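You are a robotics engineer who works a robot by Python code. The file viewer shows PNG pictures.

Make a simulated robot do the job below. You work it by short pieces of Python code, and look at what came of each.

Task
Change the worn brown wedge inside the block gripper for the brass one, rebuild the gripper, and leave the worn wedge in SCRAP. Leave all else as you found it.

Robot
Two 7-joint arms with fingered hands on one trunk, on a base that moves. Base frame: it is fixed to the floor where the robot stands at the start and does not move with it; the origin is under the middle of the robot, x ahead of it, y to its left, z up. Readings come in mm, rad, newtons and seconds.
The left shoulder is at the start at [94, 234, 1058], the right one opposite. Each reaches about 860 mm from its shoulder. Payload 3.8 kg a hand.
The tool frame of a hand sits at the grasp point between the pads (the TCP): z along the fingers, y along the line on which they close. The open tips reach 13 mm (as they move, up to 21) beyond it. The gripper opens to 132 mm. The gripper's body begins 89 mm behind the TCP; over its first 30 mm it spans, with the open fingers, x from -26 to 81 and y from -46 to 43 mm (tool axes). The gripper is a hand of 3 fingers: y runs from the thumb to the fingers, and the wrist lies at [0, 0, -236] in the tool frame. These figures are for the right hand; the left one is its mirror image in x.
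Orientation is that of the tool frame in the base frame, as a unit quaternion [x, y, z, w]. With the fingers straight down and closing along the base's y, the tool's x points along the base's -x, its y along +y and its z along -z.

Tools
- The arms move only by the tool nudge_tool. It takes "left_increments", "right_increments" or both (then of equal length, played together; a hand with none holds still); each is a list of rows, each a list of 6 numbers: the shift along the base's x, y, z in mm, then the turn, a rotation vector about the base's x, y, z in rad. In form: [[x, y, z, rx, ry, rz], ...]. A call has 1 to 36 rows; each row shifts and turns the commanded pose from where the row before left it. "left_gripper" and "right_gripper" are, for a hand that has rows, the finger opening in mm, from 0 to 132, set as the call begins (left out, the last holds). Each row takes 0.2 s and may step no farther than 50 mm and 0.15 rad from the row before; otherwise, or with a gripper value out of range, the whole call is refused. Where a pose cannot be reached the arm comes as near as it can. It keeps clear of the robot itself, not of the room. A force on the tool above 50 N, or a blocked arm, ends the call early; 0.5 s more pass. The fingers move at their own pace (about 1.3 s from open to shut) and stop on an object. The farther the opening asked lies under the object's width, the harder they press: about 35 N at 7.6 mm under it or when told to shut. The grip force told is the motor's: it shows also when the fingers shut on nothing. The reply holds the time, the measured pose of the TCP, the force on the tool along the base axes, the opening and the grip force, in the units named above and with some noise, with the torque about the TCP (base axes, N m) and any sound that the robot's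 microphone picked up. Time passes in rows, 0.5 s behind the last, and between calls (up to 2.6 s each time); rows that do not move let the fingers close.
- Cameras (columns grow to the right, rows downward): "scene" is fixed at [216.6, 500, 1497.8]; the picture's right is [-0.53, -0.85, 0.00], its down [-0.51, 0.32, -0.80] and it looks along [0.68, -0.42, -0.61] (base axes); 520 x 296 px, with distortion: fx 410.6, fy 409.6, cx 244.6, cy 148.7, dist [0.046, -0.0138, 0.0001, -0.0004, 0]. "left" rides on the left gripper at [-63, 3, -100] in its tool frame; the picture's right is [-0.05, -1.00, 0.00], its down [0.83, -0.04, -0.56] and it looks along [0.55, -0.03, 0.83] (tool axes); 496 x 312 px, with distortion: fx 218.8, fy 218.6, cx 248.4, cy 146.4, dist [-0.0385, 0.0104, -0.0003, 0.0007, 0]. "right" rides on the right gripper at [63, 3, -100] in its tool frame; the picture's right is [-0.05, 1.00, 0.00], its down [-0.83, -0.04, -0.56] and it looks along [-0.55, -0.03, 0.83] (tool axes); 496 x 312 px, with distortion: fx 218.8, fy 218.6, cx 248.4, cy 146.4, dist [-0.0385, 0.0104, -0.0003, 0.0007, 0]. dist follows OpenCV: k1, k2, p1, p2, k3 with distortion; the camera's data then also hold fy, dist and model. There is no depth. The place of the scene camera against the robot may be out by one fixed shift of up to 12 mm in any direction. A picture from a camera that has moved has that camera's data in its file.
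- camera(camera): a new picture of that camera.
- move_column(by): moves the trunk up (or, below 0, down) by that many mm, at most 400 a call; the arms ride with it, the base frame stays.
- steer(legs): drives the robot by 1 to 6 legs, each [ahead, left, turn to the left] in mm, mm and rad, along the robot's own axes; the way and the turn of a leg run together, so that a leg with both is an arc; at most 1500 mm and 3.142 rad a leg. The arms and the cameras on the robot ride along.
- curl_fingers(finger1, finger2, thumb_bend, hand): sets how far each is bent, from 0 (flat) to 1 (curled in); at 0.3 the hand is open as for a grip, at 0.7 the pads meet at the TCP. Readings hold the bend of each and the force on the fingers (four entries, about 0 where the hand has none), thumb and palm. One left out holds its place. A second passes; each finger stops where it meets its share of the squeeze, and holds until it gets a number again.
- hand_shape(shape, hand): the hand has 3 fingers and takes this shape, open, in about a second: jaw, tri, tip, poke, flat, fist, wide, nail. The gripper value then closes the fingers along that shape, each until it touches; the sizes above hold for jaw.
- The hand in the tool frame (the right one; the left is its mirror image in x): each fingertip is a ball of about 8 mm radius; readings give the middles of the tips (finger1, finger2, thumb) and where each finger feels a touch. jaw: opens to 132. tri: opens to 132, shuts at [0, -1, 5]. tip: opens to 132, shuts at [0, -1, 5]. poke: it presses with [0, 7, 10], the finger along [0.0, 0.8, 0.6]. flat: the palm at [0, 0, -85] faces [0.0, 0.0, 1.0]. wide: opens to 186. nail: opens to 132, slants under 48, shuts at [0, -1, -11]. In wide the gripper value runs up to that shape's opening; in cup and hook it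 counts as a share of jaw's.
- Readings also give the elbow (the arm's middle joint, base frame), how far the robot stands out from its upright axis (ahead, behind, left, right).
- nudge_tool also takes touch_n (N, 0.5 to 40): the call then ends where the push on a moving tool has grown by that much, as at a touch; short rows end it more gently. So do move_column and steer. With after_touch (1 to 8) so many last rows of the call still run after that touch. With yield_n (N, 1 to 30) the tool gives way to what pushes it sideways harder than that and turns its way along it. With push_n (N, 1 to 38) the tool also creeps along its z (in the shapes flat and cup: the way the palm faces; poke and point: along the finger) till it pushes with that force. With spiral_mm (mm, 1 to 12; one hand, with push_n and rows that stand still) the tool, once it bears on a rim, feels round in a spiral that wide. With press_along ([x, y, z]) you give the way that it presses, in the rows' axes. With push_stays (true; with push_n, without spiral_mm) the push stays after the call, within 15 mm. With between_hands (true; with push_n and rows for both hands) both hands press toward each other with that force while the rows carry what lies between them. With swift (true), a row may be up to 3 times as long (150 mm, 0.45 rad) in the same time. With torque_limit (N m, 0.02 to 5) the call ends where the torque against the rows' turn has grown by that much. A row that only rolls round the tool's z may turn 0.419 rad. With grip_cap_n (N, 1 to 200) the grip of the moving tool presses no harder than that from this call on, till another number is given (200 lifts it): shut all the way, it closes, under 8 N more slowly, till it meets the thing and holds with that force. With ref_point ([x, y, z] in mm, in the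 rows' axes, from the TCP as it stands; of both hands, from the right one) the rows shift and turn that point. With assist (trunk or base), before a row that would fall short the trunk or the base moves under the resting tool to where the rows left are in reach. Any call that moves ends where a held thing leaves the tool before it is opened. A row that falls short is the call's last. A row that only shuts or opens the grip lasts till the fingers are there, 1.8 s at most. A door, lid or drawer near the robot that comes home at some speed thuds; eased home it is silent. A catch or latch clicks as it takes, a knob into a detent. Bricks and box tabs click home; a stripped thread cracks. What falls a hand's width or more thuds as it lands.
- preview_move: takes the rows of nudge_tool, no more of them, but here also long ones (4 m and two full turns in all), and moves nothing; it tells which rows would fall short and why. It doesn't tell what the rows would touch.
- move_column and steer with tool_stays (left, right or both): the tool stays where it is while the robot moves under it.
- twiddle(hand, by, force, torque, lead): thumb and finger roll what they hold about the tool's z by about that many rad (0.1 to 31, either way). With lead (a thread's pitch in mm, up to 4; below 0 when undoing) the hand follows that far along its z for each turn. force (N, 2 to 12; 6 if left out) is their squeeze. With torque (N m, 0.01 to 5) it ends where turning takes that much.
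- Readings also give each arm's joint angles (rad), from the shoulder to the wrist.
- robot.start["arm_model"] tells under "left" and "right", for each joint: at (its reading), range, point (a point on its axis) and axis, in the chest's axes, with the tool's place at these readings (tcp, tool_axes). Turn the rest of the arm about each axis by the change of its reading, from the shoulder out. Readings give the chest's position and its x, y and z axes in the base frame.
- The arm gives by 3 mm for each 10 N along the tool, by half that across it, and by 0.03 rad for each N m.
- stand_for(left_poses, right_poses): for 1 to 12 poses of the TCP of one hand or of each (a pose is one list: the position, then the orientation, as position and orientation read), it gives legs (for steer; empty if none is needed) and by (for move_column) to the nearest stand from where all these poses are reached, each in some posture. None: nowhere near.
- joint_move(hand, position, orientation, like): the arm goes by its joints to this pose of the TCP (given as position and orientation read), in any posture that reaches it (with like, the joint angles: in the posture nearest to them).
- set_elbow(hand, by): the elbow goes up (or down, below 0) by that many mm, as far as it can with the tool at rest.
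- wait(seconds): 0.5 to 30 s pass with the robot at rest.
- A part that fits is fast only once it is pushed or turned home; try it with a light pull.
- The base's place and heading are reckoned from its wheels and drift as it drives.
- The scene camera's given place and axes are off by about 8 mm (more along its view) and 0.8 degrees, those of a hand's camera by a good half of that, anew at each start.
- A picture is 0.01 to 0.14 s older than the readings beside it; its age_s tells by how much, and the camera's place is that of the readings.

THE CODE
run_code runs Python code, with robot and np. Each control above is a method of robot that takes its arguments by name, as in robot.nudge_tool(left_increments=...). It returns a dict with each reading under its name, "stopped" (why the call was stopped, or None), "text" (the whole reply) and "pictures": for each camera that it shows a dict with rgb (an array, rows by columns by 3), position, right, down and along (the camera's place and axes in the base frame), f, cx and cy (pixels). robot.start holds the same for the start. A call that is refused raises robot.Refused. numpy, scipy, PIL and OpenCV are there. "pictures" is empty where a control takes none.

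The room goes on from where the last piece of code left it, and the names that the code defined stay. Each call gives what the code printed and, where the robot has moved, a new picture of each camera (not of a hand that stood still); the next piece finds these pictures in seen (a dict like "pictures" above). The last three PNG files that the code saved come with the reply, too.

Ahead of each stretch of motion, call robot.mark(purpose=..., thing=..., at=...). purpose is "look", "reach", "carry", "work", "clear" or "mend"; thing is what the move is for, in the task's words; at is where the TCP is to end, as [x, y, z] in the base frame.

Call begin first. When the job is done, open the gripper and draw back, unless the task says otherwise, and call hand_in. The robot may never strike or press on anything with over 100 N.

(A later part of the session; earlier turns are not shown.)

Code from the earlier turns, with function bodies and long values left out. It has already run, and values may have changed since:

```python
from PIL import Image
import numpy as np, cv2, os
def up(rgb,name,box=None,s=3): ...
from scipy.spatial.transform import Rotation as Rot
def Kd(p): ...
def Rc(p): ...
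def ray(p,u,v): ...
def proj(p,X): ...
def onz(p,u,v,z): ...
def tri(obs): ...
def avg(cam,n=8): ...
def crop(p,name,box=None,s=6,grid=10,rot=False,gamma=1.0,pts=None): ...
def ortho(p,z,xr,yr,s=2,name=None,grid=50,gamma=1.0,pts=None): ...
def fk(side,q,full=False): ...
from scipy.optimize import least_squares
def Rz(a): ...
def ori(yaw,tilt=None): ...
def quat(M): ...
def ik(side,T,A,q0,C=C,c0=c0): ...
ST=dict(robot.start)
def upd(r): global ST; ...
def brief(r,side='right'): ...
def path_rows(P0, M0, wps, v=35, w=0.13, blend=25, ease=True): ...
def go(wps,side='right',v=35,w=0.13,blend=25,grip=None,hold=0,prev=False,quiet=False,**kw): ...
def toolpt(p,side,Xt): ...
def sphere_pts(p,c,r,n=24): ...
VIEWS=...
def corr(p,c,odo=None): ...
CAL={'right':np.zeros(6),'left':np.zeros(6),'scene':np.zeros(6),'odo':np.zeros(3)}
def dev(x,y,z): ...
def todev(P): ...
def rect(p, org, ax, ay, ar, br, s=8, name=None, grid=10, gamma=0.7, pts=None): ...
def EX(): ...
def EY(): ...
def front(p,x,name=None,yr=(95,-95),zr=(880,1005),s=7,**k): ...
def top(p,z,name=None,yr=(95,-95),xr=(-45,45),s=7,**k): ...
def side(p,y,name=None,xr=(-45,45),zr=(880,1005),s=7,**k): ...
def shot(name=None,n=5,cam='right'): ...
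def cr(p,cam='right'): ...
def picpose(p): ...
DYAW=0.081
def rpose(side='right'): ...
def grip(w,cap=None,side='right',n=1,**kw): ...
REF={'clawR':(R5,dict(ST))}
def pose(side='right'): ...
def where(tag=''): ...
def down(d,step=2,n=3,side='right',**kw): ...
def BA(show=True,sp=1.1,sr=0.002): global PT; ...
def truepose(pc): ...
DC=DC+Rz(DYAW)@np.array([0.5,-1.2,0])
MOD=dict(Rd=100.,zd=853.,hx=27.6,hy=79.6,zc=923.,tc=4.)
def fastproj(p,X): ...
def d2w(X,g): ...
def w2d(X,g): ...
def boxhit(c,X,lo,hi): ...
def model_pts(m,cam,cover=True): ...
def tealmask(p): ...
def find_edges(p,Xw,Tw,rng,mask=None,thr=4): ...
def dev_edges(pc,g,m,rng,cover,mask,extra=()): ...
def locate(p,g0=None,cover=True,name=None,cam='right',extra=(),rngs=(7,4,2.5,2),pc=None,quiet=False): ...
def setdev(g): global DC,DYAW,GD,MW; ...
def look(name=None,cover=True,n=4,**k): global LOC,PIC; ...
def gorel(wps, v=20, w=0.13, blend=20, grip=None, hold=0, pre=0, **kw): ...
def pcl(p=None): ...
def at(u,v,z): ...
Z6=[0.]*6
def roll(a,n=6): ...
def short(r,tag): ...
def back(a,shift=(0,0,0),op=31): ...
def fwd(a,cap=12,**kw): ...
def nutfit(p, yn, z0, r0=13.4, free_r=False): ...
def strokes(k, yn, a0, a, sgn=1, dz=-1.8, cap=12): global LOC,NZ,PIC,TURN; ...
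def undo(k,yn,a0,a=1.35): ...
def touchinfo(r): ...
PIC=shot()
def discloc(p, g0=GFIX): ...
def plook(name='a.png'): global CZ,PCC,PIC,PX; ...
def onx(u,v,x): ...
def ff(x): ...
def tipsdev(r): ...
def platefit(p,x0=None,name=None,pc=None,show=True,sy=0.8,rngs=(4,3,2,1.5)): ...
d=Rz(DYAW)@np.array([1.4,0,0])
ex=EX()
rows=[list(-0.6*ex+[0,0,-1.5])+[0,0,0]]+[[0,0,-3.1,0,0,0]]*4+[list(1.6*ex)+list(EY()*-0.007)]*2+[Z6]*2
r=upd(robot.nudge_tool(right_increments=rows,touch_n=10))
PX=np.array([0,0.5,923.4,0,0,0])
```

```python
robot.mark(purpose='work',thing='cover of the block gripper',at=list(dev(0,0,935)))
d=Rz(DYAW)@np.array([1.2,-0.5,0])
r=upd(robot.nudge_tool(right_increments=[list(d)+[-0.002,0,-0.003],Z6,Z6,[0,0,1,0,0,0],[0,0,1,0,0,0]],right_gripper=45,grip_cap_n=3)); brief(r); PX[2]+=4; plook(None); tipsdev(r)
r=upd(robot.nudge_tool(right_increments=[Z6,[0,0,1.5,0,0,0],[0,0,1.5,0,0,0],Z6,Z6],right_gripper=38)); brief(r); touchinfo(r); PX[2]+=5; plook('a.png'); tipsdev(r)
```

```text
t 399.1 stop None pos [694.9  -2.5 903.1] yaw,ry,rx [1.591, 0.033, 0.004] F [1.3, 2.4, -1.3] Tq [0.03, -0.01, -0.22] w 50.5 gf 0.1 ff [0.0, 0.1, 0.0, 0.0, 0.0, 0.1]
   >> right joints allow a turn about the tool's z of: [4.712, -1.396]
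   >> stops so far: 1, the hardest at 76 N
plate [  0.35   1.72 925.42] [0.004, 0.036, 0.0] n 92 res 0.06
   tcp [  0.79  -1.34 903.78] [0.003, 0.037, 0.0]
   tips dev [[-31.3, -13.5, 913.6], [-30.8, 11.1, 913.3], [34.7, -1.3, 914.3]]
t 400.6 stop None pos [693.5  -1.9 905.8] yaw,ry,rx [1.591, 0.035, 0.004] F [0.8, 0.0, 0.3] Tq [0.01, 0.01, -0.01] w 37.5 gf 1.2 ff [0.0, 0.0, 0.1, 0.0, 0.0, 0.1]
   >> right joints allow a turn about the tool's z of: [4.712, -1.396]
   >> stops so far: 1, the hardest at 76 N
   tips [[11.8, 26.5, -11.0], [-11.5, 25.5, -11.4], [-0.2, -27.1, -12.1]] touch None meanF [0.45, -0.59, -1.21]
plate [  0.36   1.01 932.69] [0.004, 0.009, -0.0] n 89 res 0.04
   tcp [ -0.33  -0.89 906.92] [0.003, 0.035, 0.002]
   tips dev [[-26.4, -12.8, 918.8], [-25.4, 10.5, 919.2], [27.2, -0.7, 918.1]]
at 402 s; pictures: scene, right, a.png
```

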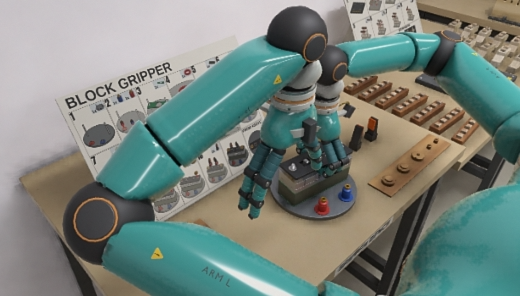

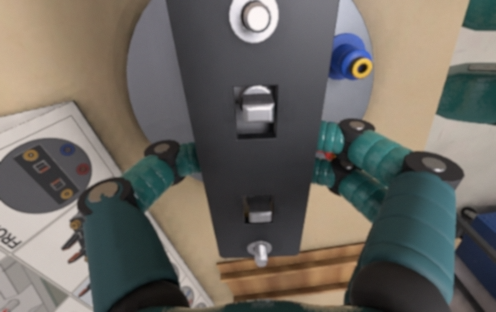

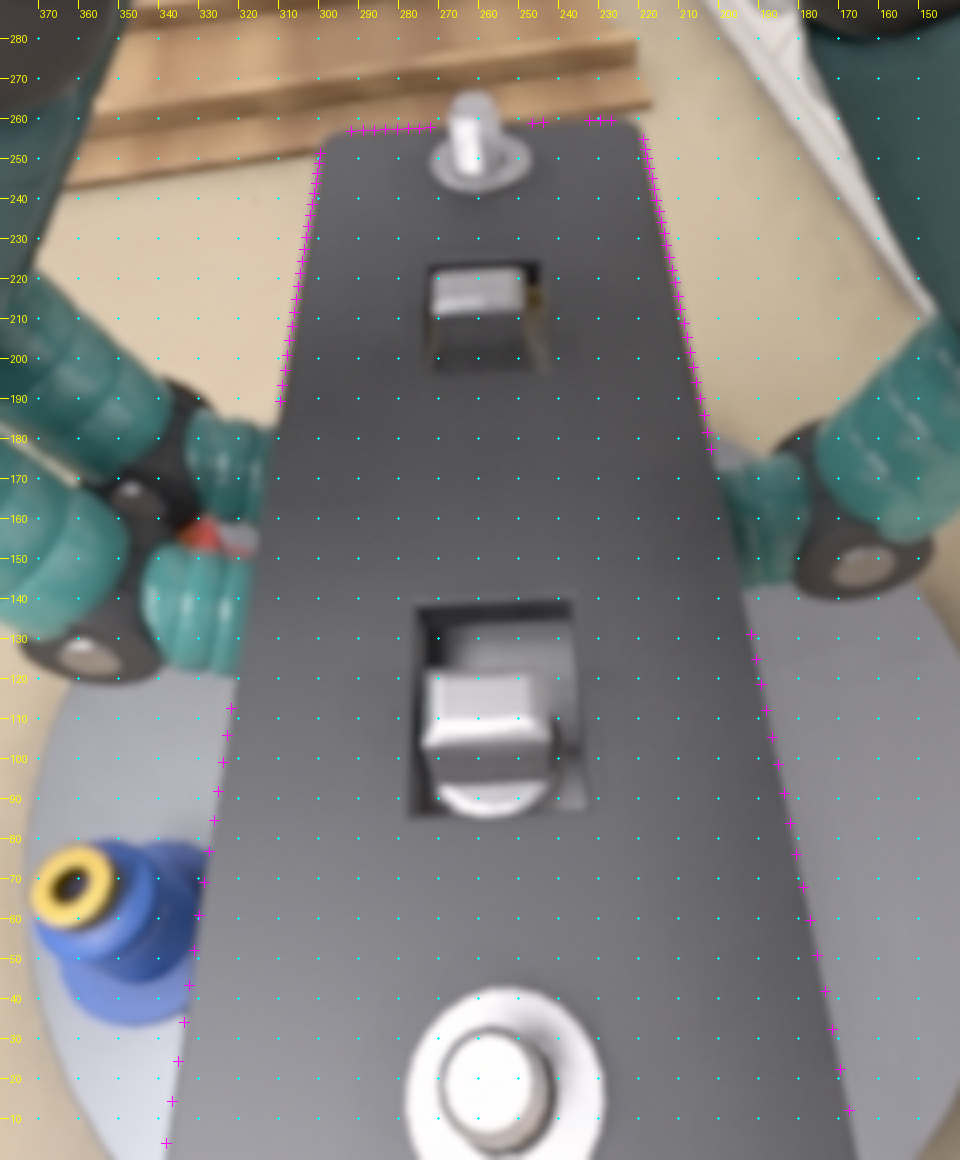

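```python
plook('a.png')
crop(PIC,'b.png',s=2,grid=0,rot=True)
ps=avg('scene',4); crop(ps,'c.png',s=2,grid=0)
print(PX, DC, DYAW)
print({k:ST[k] for k in ST if k.startswith('right_')})
```

```text
plate [  0.68   0.47 931.61] [0.003, 0.017, 0.0] n 91 res 0.04
   tcp [ -0.04  -0.52 906.32] [0.003, 0.035, 0.002]
[  0.68   0.47 931.61   0.     0.02   0.  ] [696.2  -2.2   0. ] 0.018
{'right_position': [693.5, -1.9, 905.8], 'right_orientation': [0.714, -0.7, -0.014, 0.011], 'right_wrist_force': [0.8, 0.0, 0.3], 'right_wrist_torque': [0.01, 0.01, -0.01], 'right_gripper_width': 37.5, 'right_gripper_force': 1.2, 'right_shape': 'nail', 'right_bend': [0.63, 0.63, 0.48], 'right_finger forces': [0.0, 0.0, 0.1, 0.0, 0.0, 0.1], 'right_fingertips': [[11.8, 26.5, -11.0], [-11.5, 25.5, -11.4], [-0.2, -27.1, -12.1]], 'right_joint angles': [2.039, 1.014, -1.147, 1.95, 1.792, -1.691, -1.59], 'right_elbow': [674.4, -299.8, 1104.9], 'right_mean force': [0.45, -0.59, -1.21], 'right_touch': [None, None, [-0.4, -30.0, -14.5]]}
at 408 s; pictures: a.png, b.png, c.png
```

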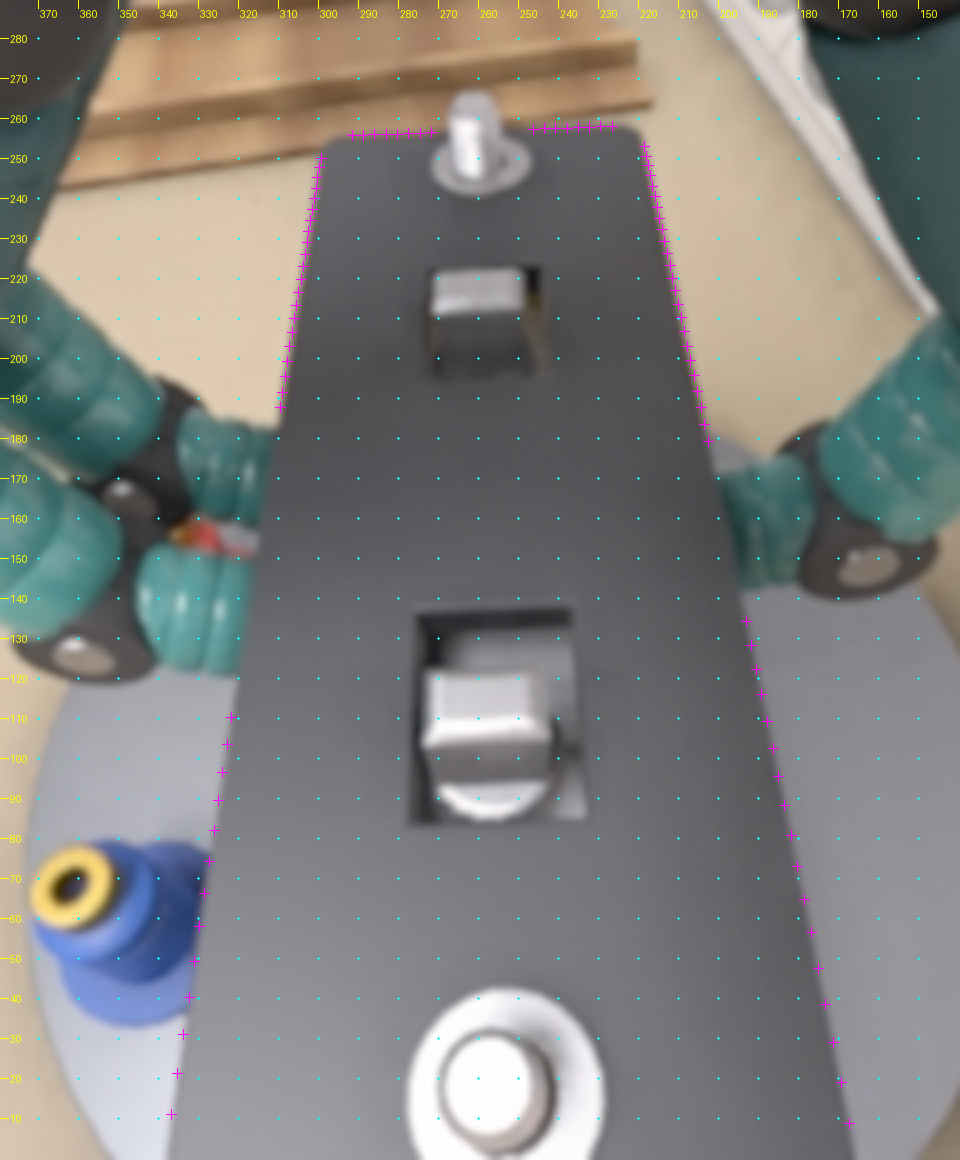

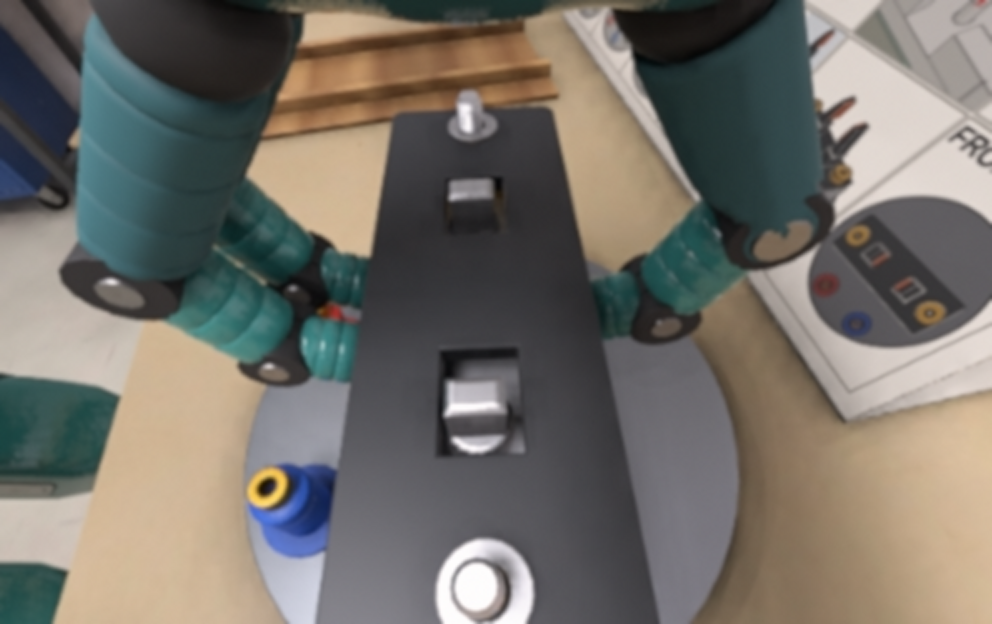

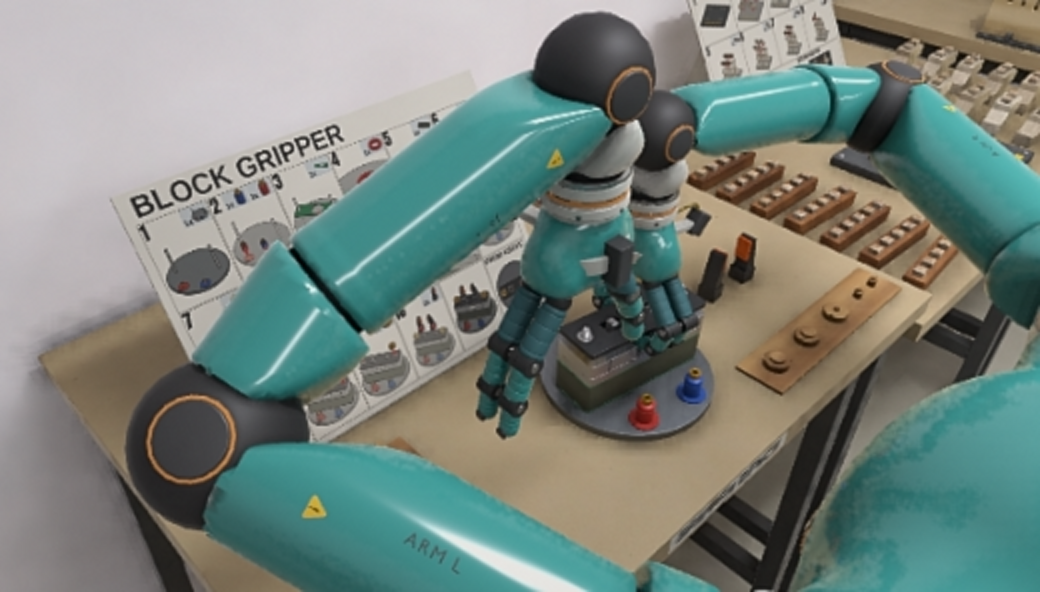

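```python
robot.mark(purpose='carry',thing='cover',at=[624,-200,846])
r=upd(robot.nudge_tool(right_increments=[[0,0,1.0,0,0,0]]*7,right_gripper=31,grip_cap_n=3,touch_n=4)); brief(r)
PX=PX+[0,0,7,0,0,0]
plook('a.png'); tipsdev(r)
crop(PIC,'b.png',s=2,grid=0,rot=True)
```

```text
t 410.0 stop None pos [694.4  -2.  912.9] yaw,ry,rx [1.591, 0.035, 0.004] F [0.2, 0.3, -1.7] Tq [-0.01, -0.01, 0.02] w 31.1 gf 2.4 ff [0.3, 0.6, 0.1, 0.1, 0.8, 0.1]
   >> right joints allow a turn about the tool's z of: [4.712, -1.396]
   >> stops so far: 1, the hardest at 76 N
plate [  0.65   0.69 938.89] [-0.005, 0.009, -0.0] n 90 res 0.05
   tcp [  0.49  -0.78 913.42] [0.003, 0.035, 0.003]
   tips dev [[-23.3, -12.4, 925.6], [-22.1, 10.3, 924.7], [25.2, -1.0, 925.0]]
at 410 s; pictures: scene, right, a.png, b.png
```

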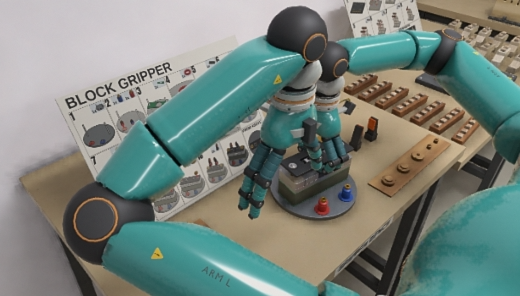

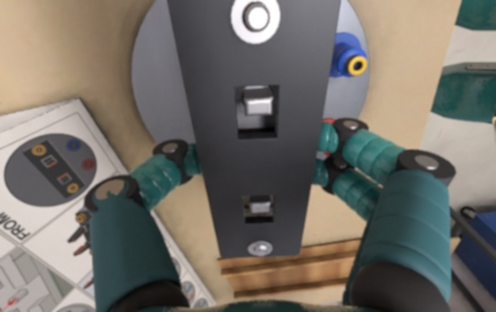

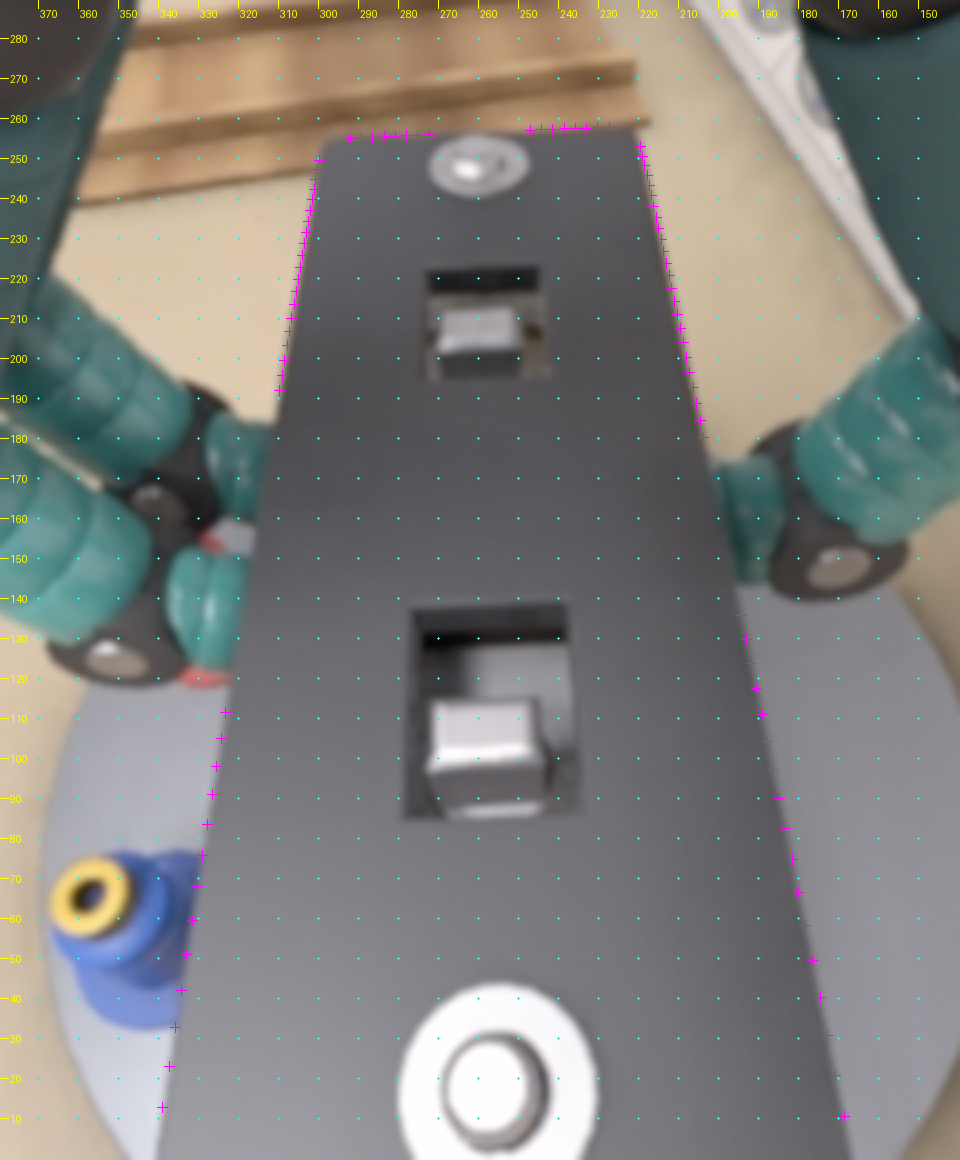

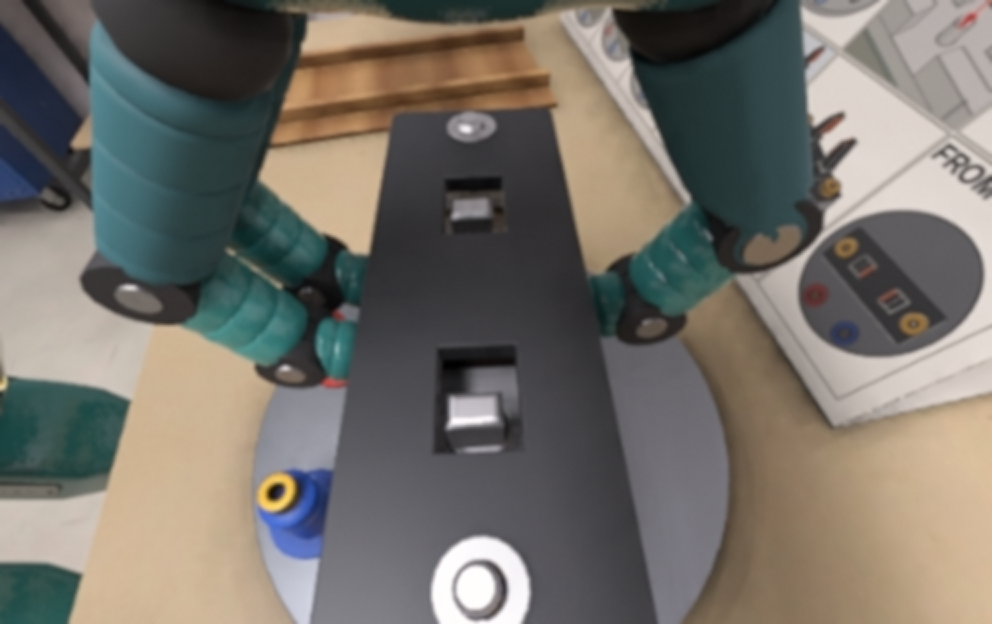

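```python
r=upd(robot.nudge_tool(right_increments=[[0,0,1.5,0,0,0]]*2+[[0,0,2.0,0,0,0]]*5,touch_n=4)); brief(r)
PX=PX+[0,0,13,0,0,0]
plook('a.png'); tipsdev(r)
crop(PIC,'b.png',s=2,grid=0,rot=True)
print(list(VIEWS.keys())); print(PT.keys() if hasattr(PT,'keys') else PT)
```

```text
t 411.7 stop None pos [695.7  -2.2 927.4] yaw,ry,rx [1.591, 0.035, 0.004] F [0.3, -0.4, -0.6] Tq [0.02, 0.0, -0.01] w 30.0 gf 0.2 ff [0.2, 0.4, 0.0, 0.1, 0.7, 0.0]
   >> right joints allow a turn about the tool's z of: [4.712, -1.396]
   >> stops so far: 1, the hardest at 76 N
plate [  0.69   0.56 950.54] [0.003, 0.044, -0.001] n 91 res 0.07
   tcp [  0.93  -0.75 926.5 ] [0.001, 0.034, 0.002]
   tips dev [[-21.3, -12.1, 938.1], [-21.6, 10.4, 937.7], [25.6, -0.9, 938.1]]
['R0', 'R1', 'R2', 'L2', 'S', 'R3', 'R4', 'R6', 'R7', 'R8', 'R9', 'R10', 'R11', 'R12']
dict_keys(['studR', 'blue', 'red', 'peg1', 'peg2', 'peg3', 'stripfl', 'stripbl', 'cbr', 'cfr', 'cfl', 'cbl', 'sheet', 'sheetL', 'wedge', 'binfl', 'binfr', 'binbr', 'binbl', 'blockfr', 'railfr', 'studL', 'railbr'])
at 412 s; pictures: scene, right, a.png, b.png
```

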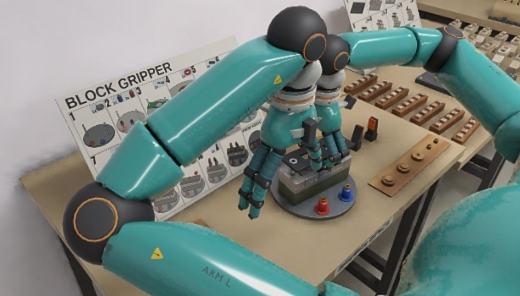

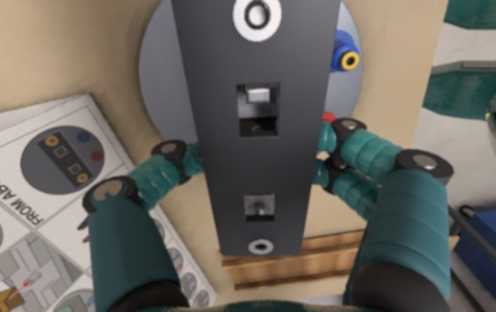

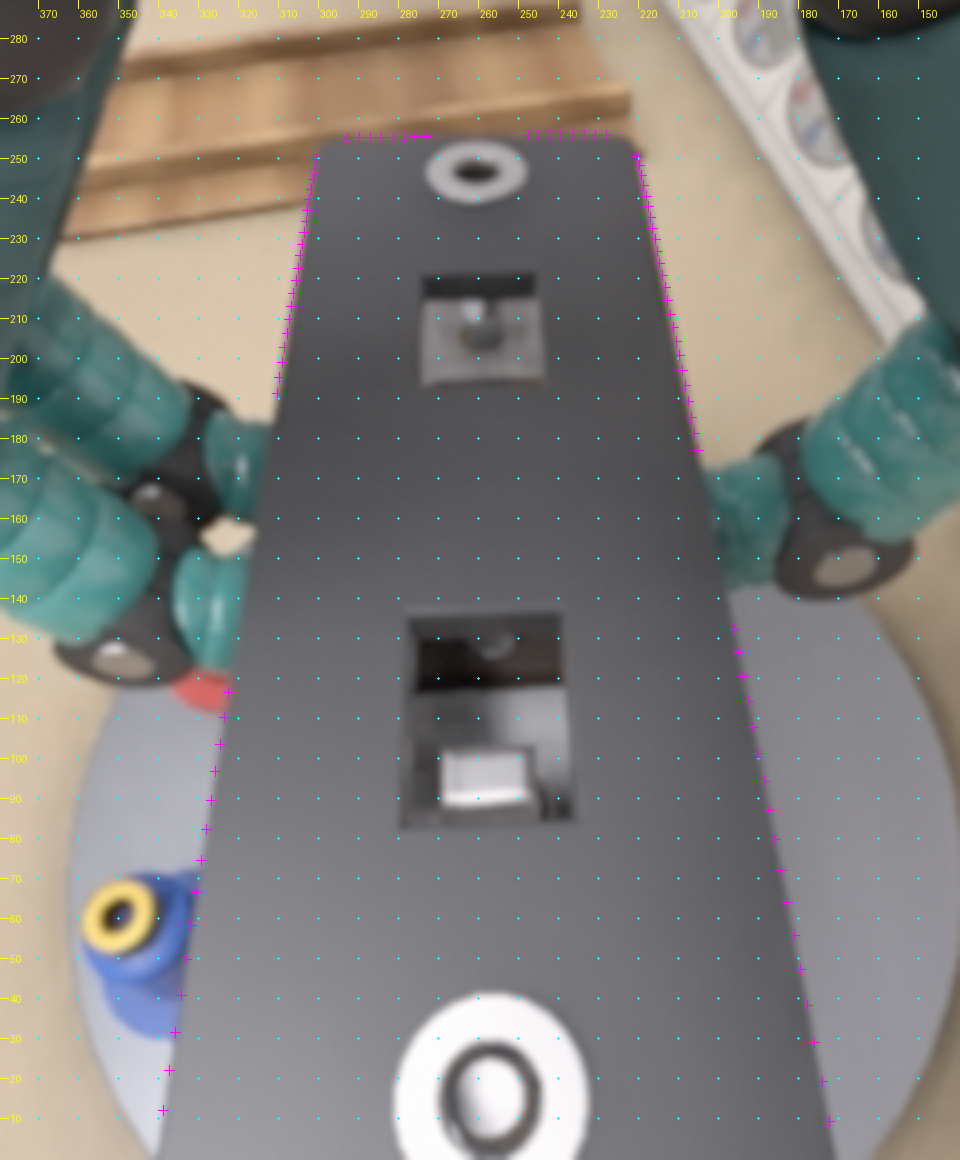

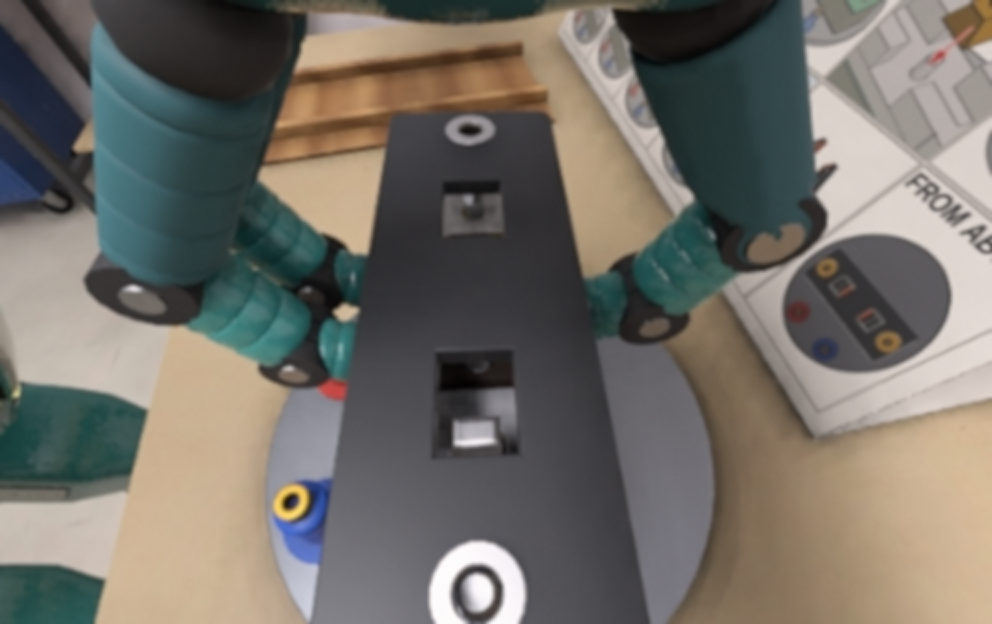

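```python
REF['cover_off']=(PIC,PX.copy(),truepose(PCC),pose())
r=upd(robot.nudge_tool(right_increments=[[0,0,2,0,0,0],[0,0,3,0,0,0],[0,0,4,0,0,0],[0,0,4,0,0,0],[0,0,4,0,0,0],[0,0,3,0,0,0],[0,0,2,0,0,0]],right_gripper=23)); brief(r)
PX=PX+[0,0,22,0,0,0]
plook('a.png'); tipsdev(r)
crop(PIC,'b.png',s=2,grid=0,rot=True)
print({k:np.round(v,1).tolist() for k,v in PT.items()})
```

```text
t 413.6 stop None pos [694.1  -1.5 948.4] yaw,ry,rx [1.591, 0.035, 0.004] F [-0.3, 0.7, -2.2] Tq [-0.03, 0.01, 0.02] w 25.5 gf 2.9 ff [0.4, 0.4, 0.1, 0.0, 0.8, 0.1]
   >> right joints allow a turn about the tool's z of: [4.712, -1.396]
   >> stops so far: 1, the hardest at 76 N
plate [  1.14   0.73 973.29] [0.011, 0.015, 0.001] n 91 res 0.05
   tcp [  0.37  -0.34 948.37] [0.002, 0.035, 0.003]
   tips dev [[-20.1, -12.6, 959.9], [-19.1, 11.6, 959.9], [22.0, -0.4, 959.4]]
{'studR': [704.9, -64.8, 943.0], 'blue': [636.7, -38.0, 883.6], 'red': [631.4, 29.8, 883.7], 'peg1': [617.2, -156.3, 857.3], 'peg2': [627.3, -220.5, 857.3], 'peg3': [639.1, -283.9, 856.3], 'stripfl': [581.6, -128.0, 843.8], 'stripbl': [640.5, -117.3, 843.7], 'cbr': [733.9, -76.3, 922.4], 'cfr': [678.5, -80.4, 922.8], 'cfl': [666.9, 77.8, 923.8], 'cbl': [721.5, 82.8, 922.7], 'sheet': [842.8, -8.5, 844.7], 'sheetL': [769.7, 405.4, 848.5], 'wedge': [969.5, -21.0, 855.1], 'binfl': [943.2, -156.8, 846.7], 'binfr': [968.8, -296.1, 879.1], 'binbr': [1082.2, -279.0, 875.3], 'binbl': [1056.4, -138.1, 876.5], 'blockfr': [680.4, -80.2, 853.3], 'railfr': [527.0, 212.1, 843.0], 'studL': [694.8, 66.1, 943.3], 'railbr': [752.2, 255.7, 841.7]}
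at 414 s; pictures: scene, right, a.png, b.png
```

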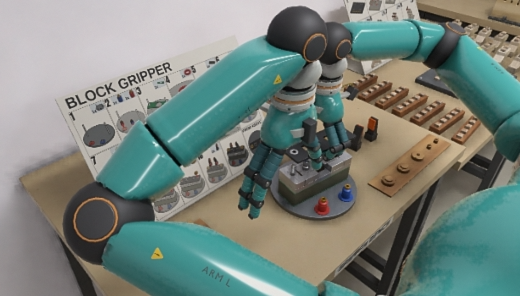

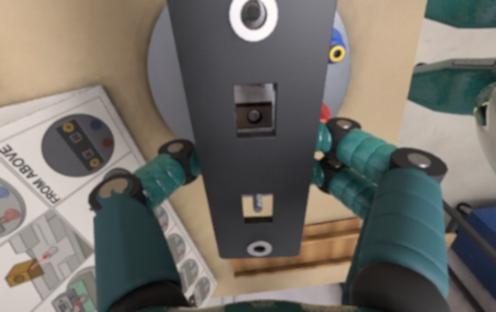

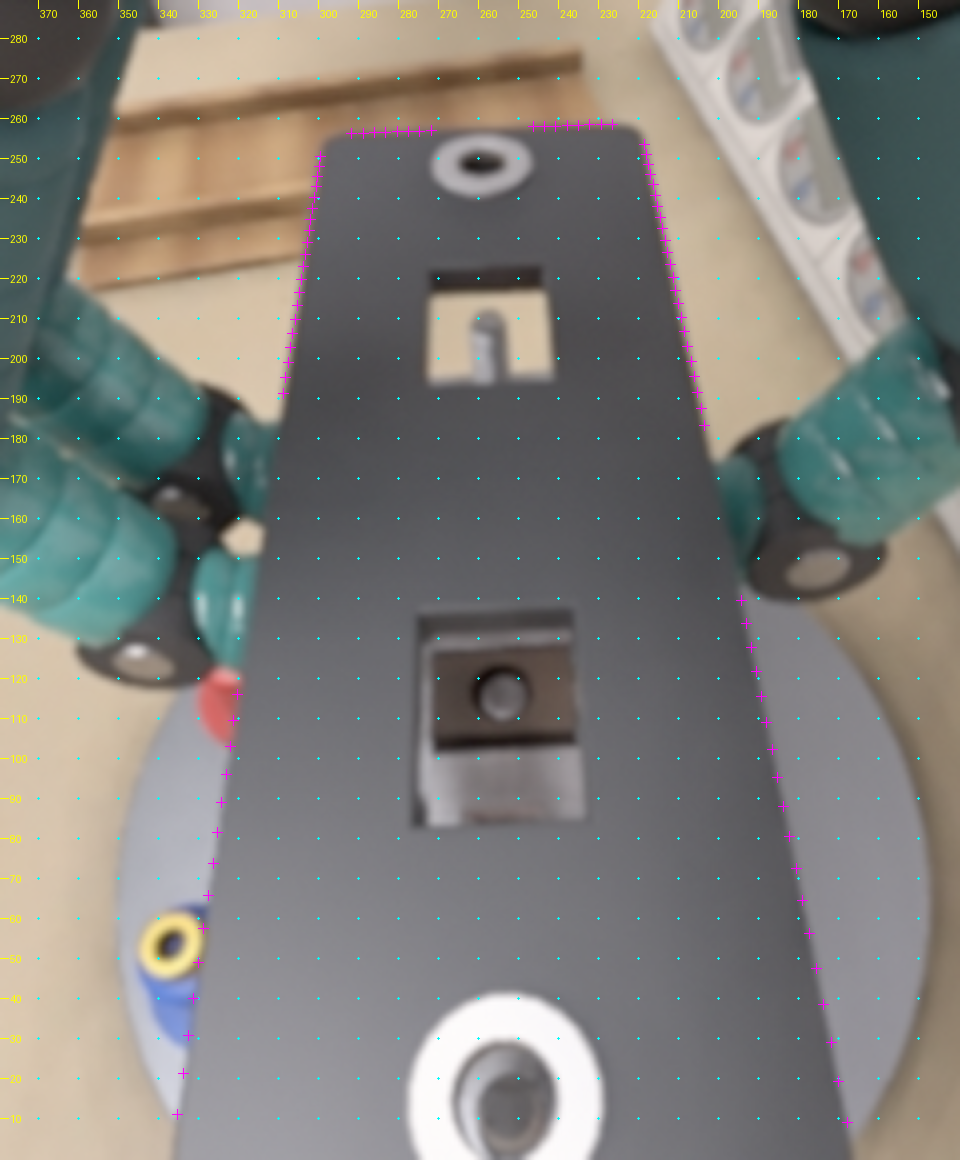

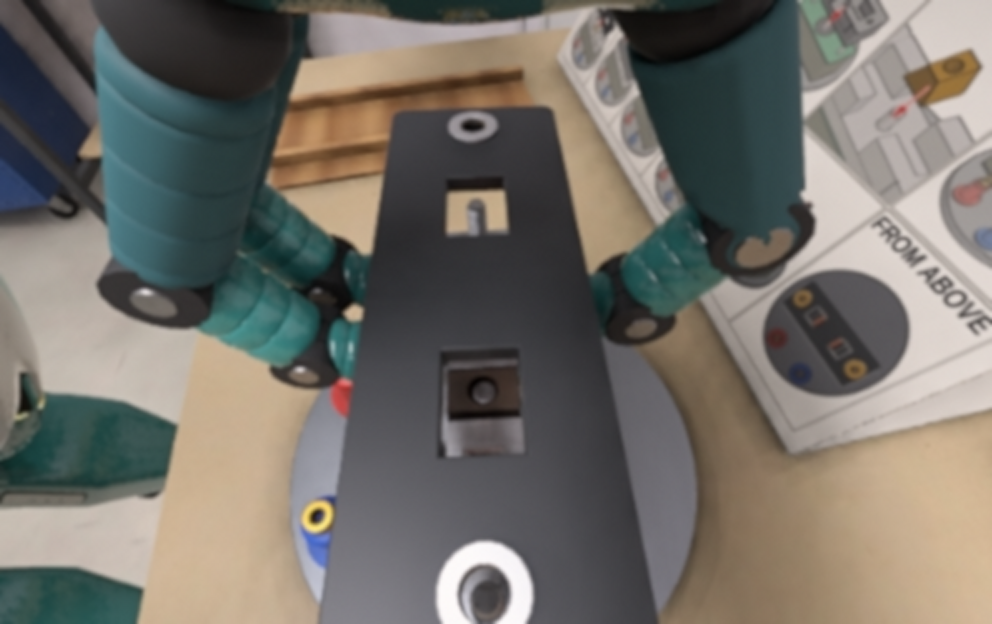

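```python
REF['cover_air']=(PIC,PX.copy(),truepose(PCC),pose())
P0,M0=pose(); Pt,Mt=truepose(PCC); print(P0,Pt,Pt-P0)
M1=Rz(0.156-DYAW-0.001)@M0
wps=[([668,-100,949],None),([623.3,-200.5,875],M1)]
wps[0]=(wps[0][0],Rz(0.06)@M0)
go(wps,v=14,blend=45,prev=True)
r=go(wps,v=14,blend=45)
PIC=shot(); crop(PIC,'b.png',s=2,grid=0,rot=True)
```

```text
[695.16  -2.24 948.41] [696.58  -2.54 948.37] [ 1.42 -0.3  -0.03]
19 every row is in reach
right fingertips at the last pose, as now bent (base frame): [[604.0, -216.0, 887.0], [601.0, -192.0, 887.0], [643.0, -198.0, 886.0]]
t 417.7 stop None pos [ 622.2 -201.   874.6] yaw,ry,rx [1.724, 0.032, -0.004] F [-0.4, 0.5, -2.2] Tq [0.02, -0.02, 0.02] w 22.9 gf 0.1 ff [0.4, 0.3, 0.0, 0.0, 0.7, 0.0]
   >> right joints allow a turn about the tool's z of: [4.887, -0.873]
   >> stops so far: 1, the hardest at 76 N
at 418 s; pictures: scene, right, b.png
```

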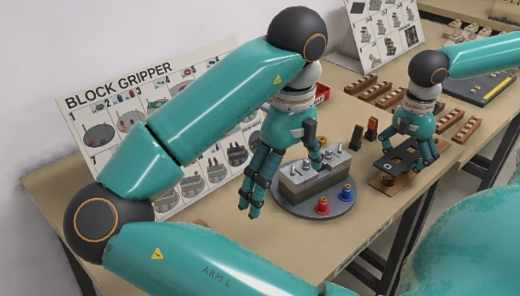

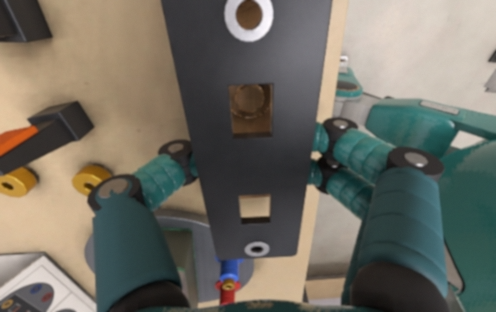

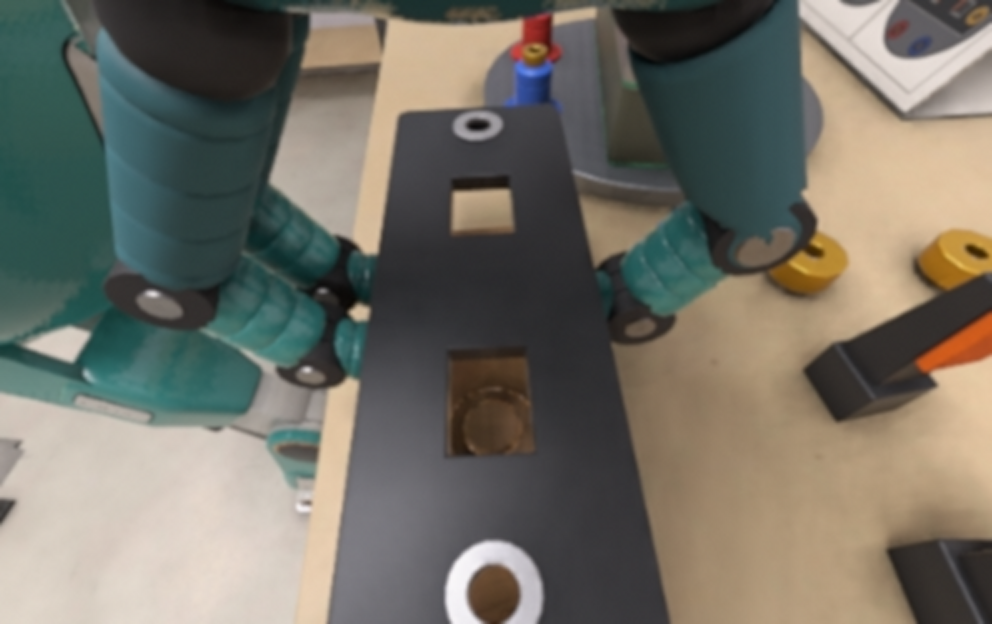

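```python
pc=cr(PIC); Pt,Mt=truepose(pc); print(Pt, pose()[0])
c=todev(Pt+[1.5,1,25]); 
x=platefit(PIC,np.r_[c,0.01,0.015,0.137],None,pc=pc,sy=2)
C=dev(*x[:3]); Rp=Rz(DYAW)@Rot.from_rotvec(x[3:]).as_matrix(); print('plate centre',C,'yaw',np.arctan2(Rp[1,0],Rp[0,0]),'normal',Rp[:,2], 'in tool', Mt.T@(C-Pt))
th=np.linspace(0,2*np.pi,24)
pts=[proj(pc,np.array(PT['peg2'])+[9*np.cos(t),9*np.sin(t),0]) for t in th]
crop(PIC,'a.png',(215,70,290,145),s=12,rot=True,gamma=0.7,pts=np.array(pts).reshape(-1,2))
for k in ['R3','R4','R6','R7','R8','R9']:
    p=cr(VIEWS[k][0]); print(k,np.round(p['position']),[np.round(proj(p,PT[n])).ravel().tolist() for n in('peg1','peg2','peg3')])
```

```text
[ 623.65 -201.58  876.05] [ 622.92 -201.29  875.32]
plate [ -73.86 -196.9   901.45] [0.006, -0.004, 0.131] n 92 res 0.05
plate centre [ 625.9  -200.4   901.45] yaw 0.1485295209632883 normal [-0.   -0.01  1.  ] in tool [ -0.78  -1.5  -25.47]
R3 [ 710.  -99. 1104.] [[366.0, -73.0], [387.0, -218.0], [481.0, -689.0]]
R4 [ 710.  -99. 1050.] [[404.0, -100.0], [478.0, -386.0], [1601.0, -4292.0]]
R6 [ 708.  -97. 1083.] [[377.0, -86.0], [410.0, -270.0], [632.0, -1224.0]]
R7 [ 704.  -36. 1076.] [[427.0, -276.0], [755.0, -1480.0], [10852.0, -45956.0]]
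R8 [ 705.  -37. 1048.] [[494.0, -383.0], [1927.0, -4844.0], [269305.0, -1087585.0]]
R9 [ 704.  -37. 1079.] [[421.0, -265.0], [700.0, -1312.0], [8259.0, -34777.0]]
at 418 s; pictures: a.png
```

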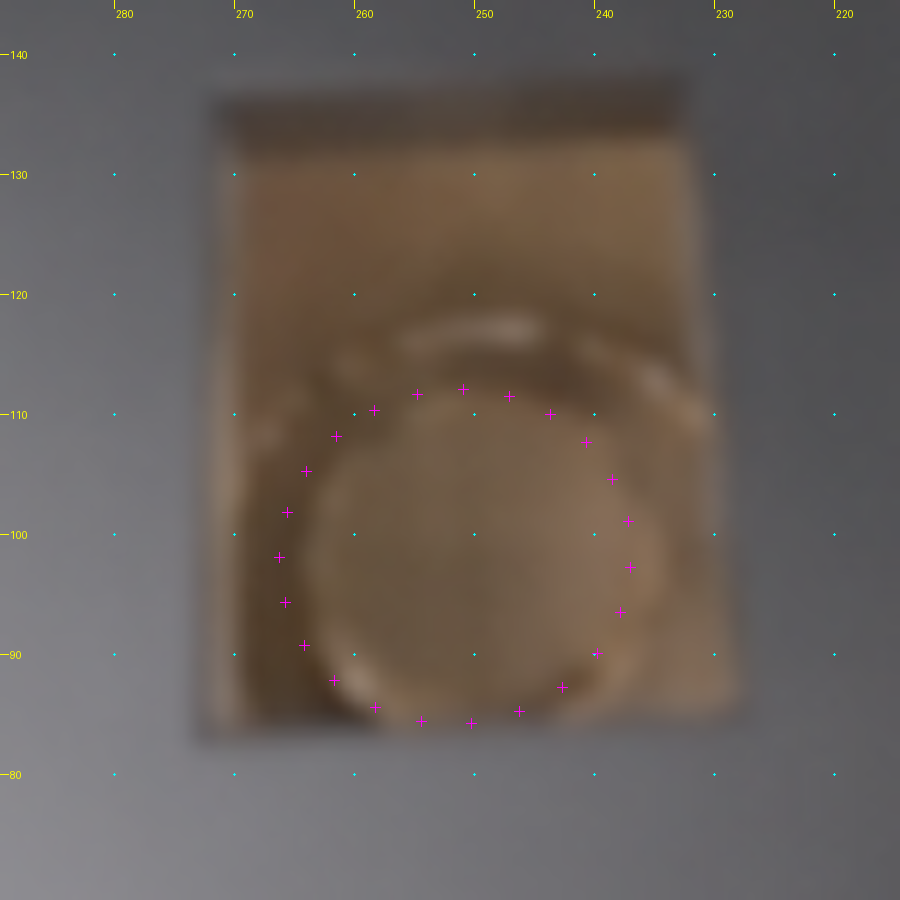

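```python
for k in ['R0','R1','R2','L2','S','R10','R11','R12']:
    v=VIEWS[k]; p=cr(v[0],v[1]); print(k,v[1:],np.round(p['position']),[np.round(proj(p,PT[n])).ravel().tolist() for n in('peg1','peg2','peg3')])
```

```text
R0 ('right', True) [ 411. -166. 1140.] [[261.0, 155.0], [221.0, 161.0], [185.0, 168.0]]
R1 ('right', True) [ 474. -235. 1175.] [[153.0, 72.0], [132.0, 22.0], [104.0, -39.0]]
R2 ('right', False) [ 740. -143. 1176.] [[351.0, 3.0], [363.0, -69.0], [380.0, -168.0]]
L2 ('left', False) [ 633.  199. 1150.] [[498.0, 82.0], [543.0, 84.0], [590.0, 84.0]]
S ('scene', False) [ 212.  491. 1488.] [[388.0, 178.0], [404.0, 165.0], [418.0, 154.0]]
R10 ('right', False) [ 711. -134. 1088.] [[362.0, -24.0], [378.0, -142.0], [424.0, -412.0]]
R11 ('right', False) [ 710. -134. 1051.] [[384.0, -29.0], [414.0, -187.0], [587.0, -848.0]]
R12 ('right', False) [ 676. -128. 1076.] [[309.0, -73.0], [269.0, -210.0], [185.0, -597.0]]
at 418 s; pictures: none, as the robot has not moved
```

```python
ex=Rz(0.156)@[1,0,0]; ey=Rz(0.156)@[0,1,0]
O=np.array([624,-199.7,0.])
ims=[]
for k,z in(('R1',844),('R1',857.3),('R0',857.3)):
    v=VIEWS[k]; p=cr(v[0],v[1])
    if k in('R0','R1'):
        try: p=corr(v[0],CAL['right'],ODO)
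        except Exception as e: print(e)
    ims.append(rect(p,O+[0,0,z],ey,ex,(90,-100),(-45,45),s=5))
W=ims[0].size[0];H=ims[0].size[1]
I=Image.new('RGB',(W,H*3)); [I.paste(m,(0,H*i)) for i,m in enumerate(ims)]; I.save('a.png')
crop(VIEWS['R0'][0],'b.png',(130,120,300,210),s=6)
crop(VIEWS['R1'][0],'c.png',(90,0,220,120),s=7)
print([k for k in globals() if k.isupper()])
```

```text
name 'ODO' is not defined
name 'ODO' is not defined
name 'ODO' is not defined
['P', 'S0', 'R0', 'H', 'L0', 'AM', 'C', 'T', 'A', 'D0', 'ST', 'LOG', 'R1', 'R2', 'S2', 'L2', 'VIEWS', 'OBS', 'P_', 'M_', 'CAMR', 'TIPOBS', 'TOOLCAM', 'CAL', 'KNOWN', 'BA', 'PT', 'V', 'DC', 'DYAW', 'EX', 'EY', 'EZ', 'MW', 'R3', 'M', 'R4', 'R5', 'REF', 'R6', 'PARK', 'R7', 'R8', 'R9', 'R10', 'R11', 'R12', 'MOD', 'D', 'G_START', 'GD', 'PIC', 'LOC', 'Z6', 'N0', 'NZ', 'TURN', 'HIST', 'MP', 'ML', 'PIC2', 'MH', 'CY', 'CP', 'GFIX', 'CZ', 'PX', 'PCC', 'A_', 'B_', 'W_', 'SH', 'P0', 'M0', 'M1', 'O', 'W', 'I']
at 418 s; pictures: a.png, b.png, c.png
```

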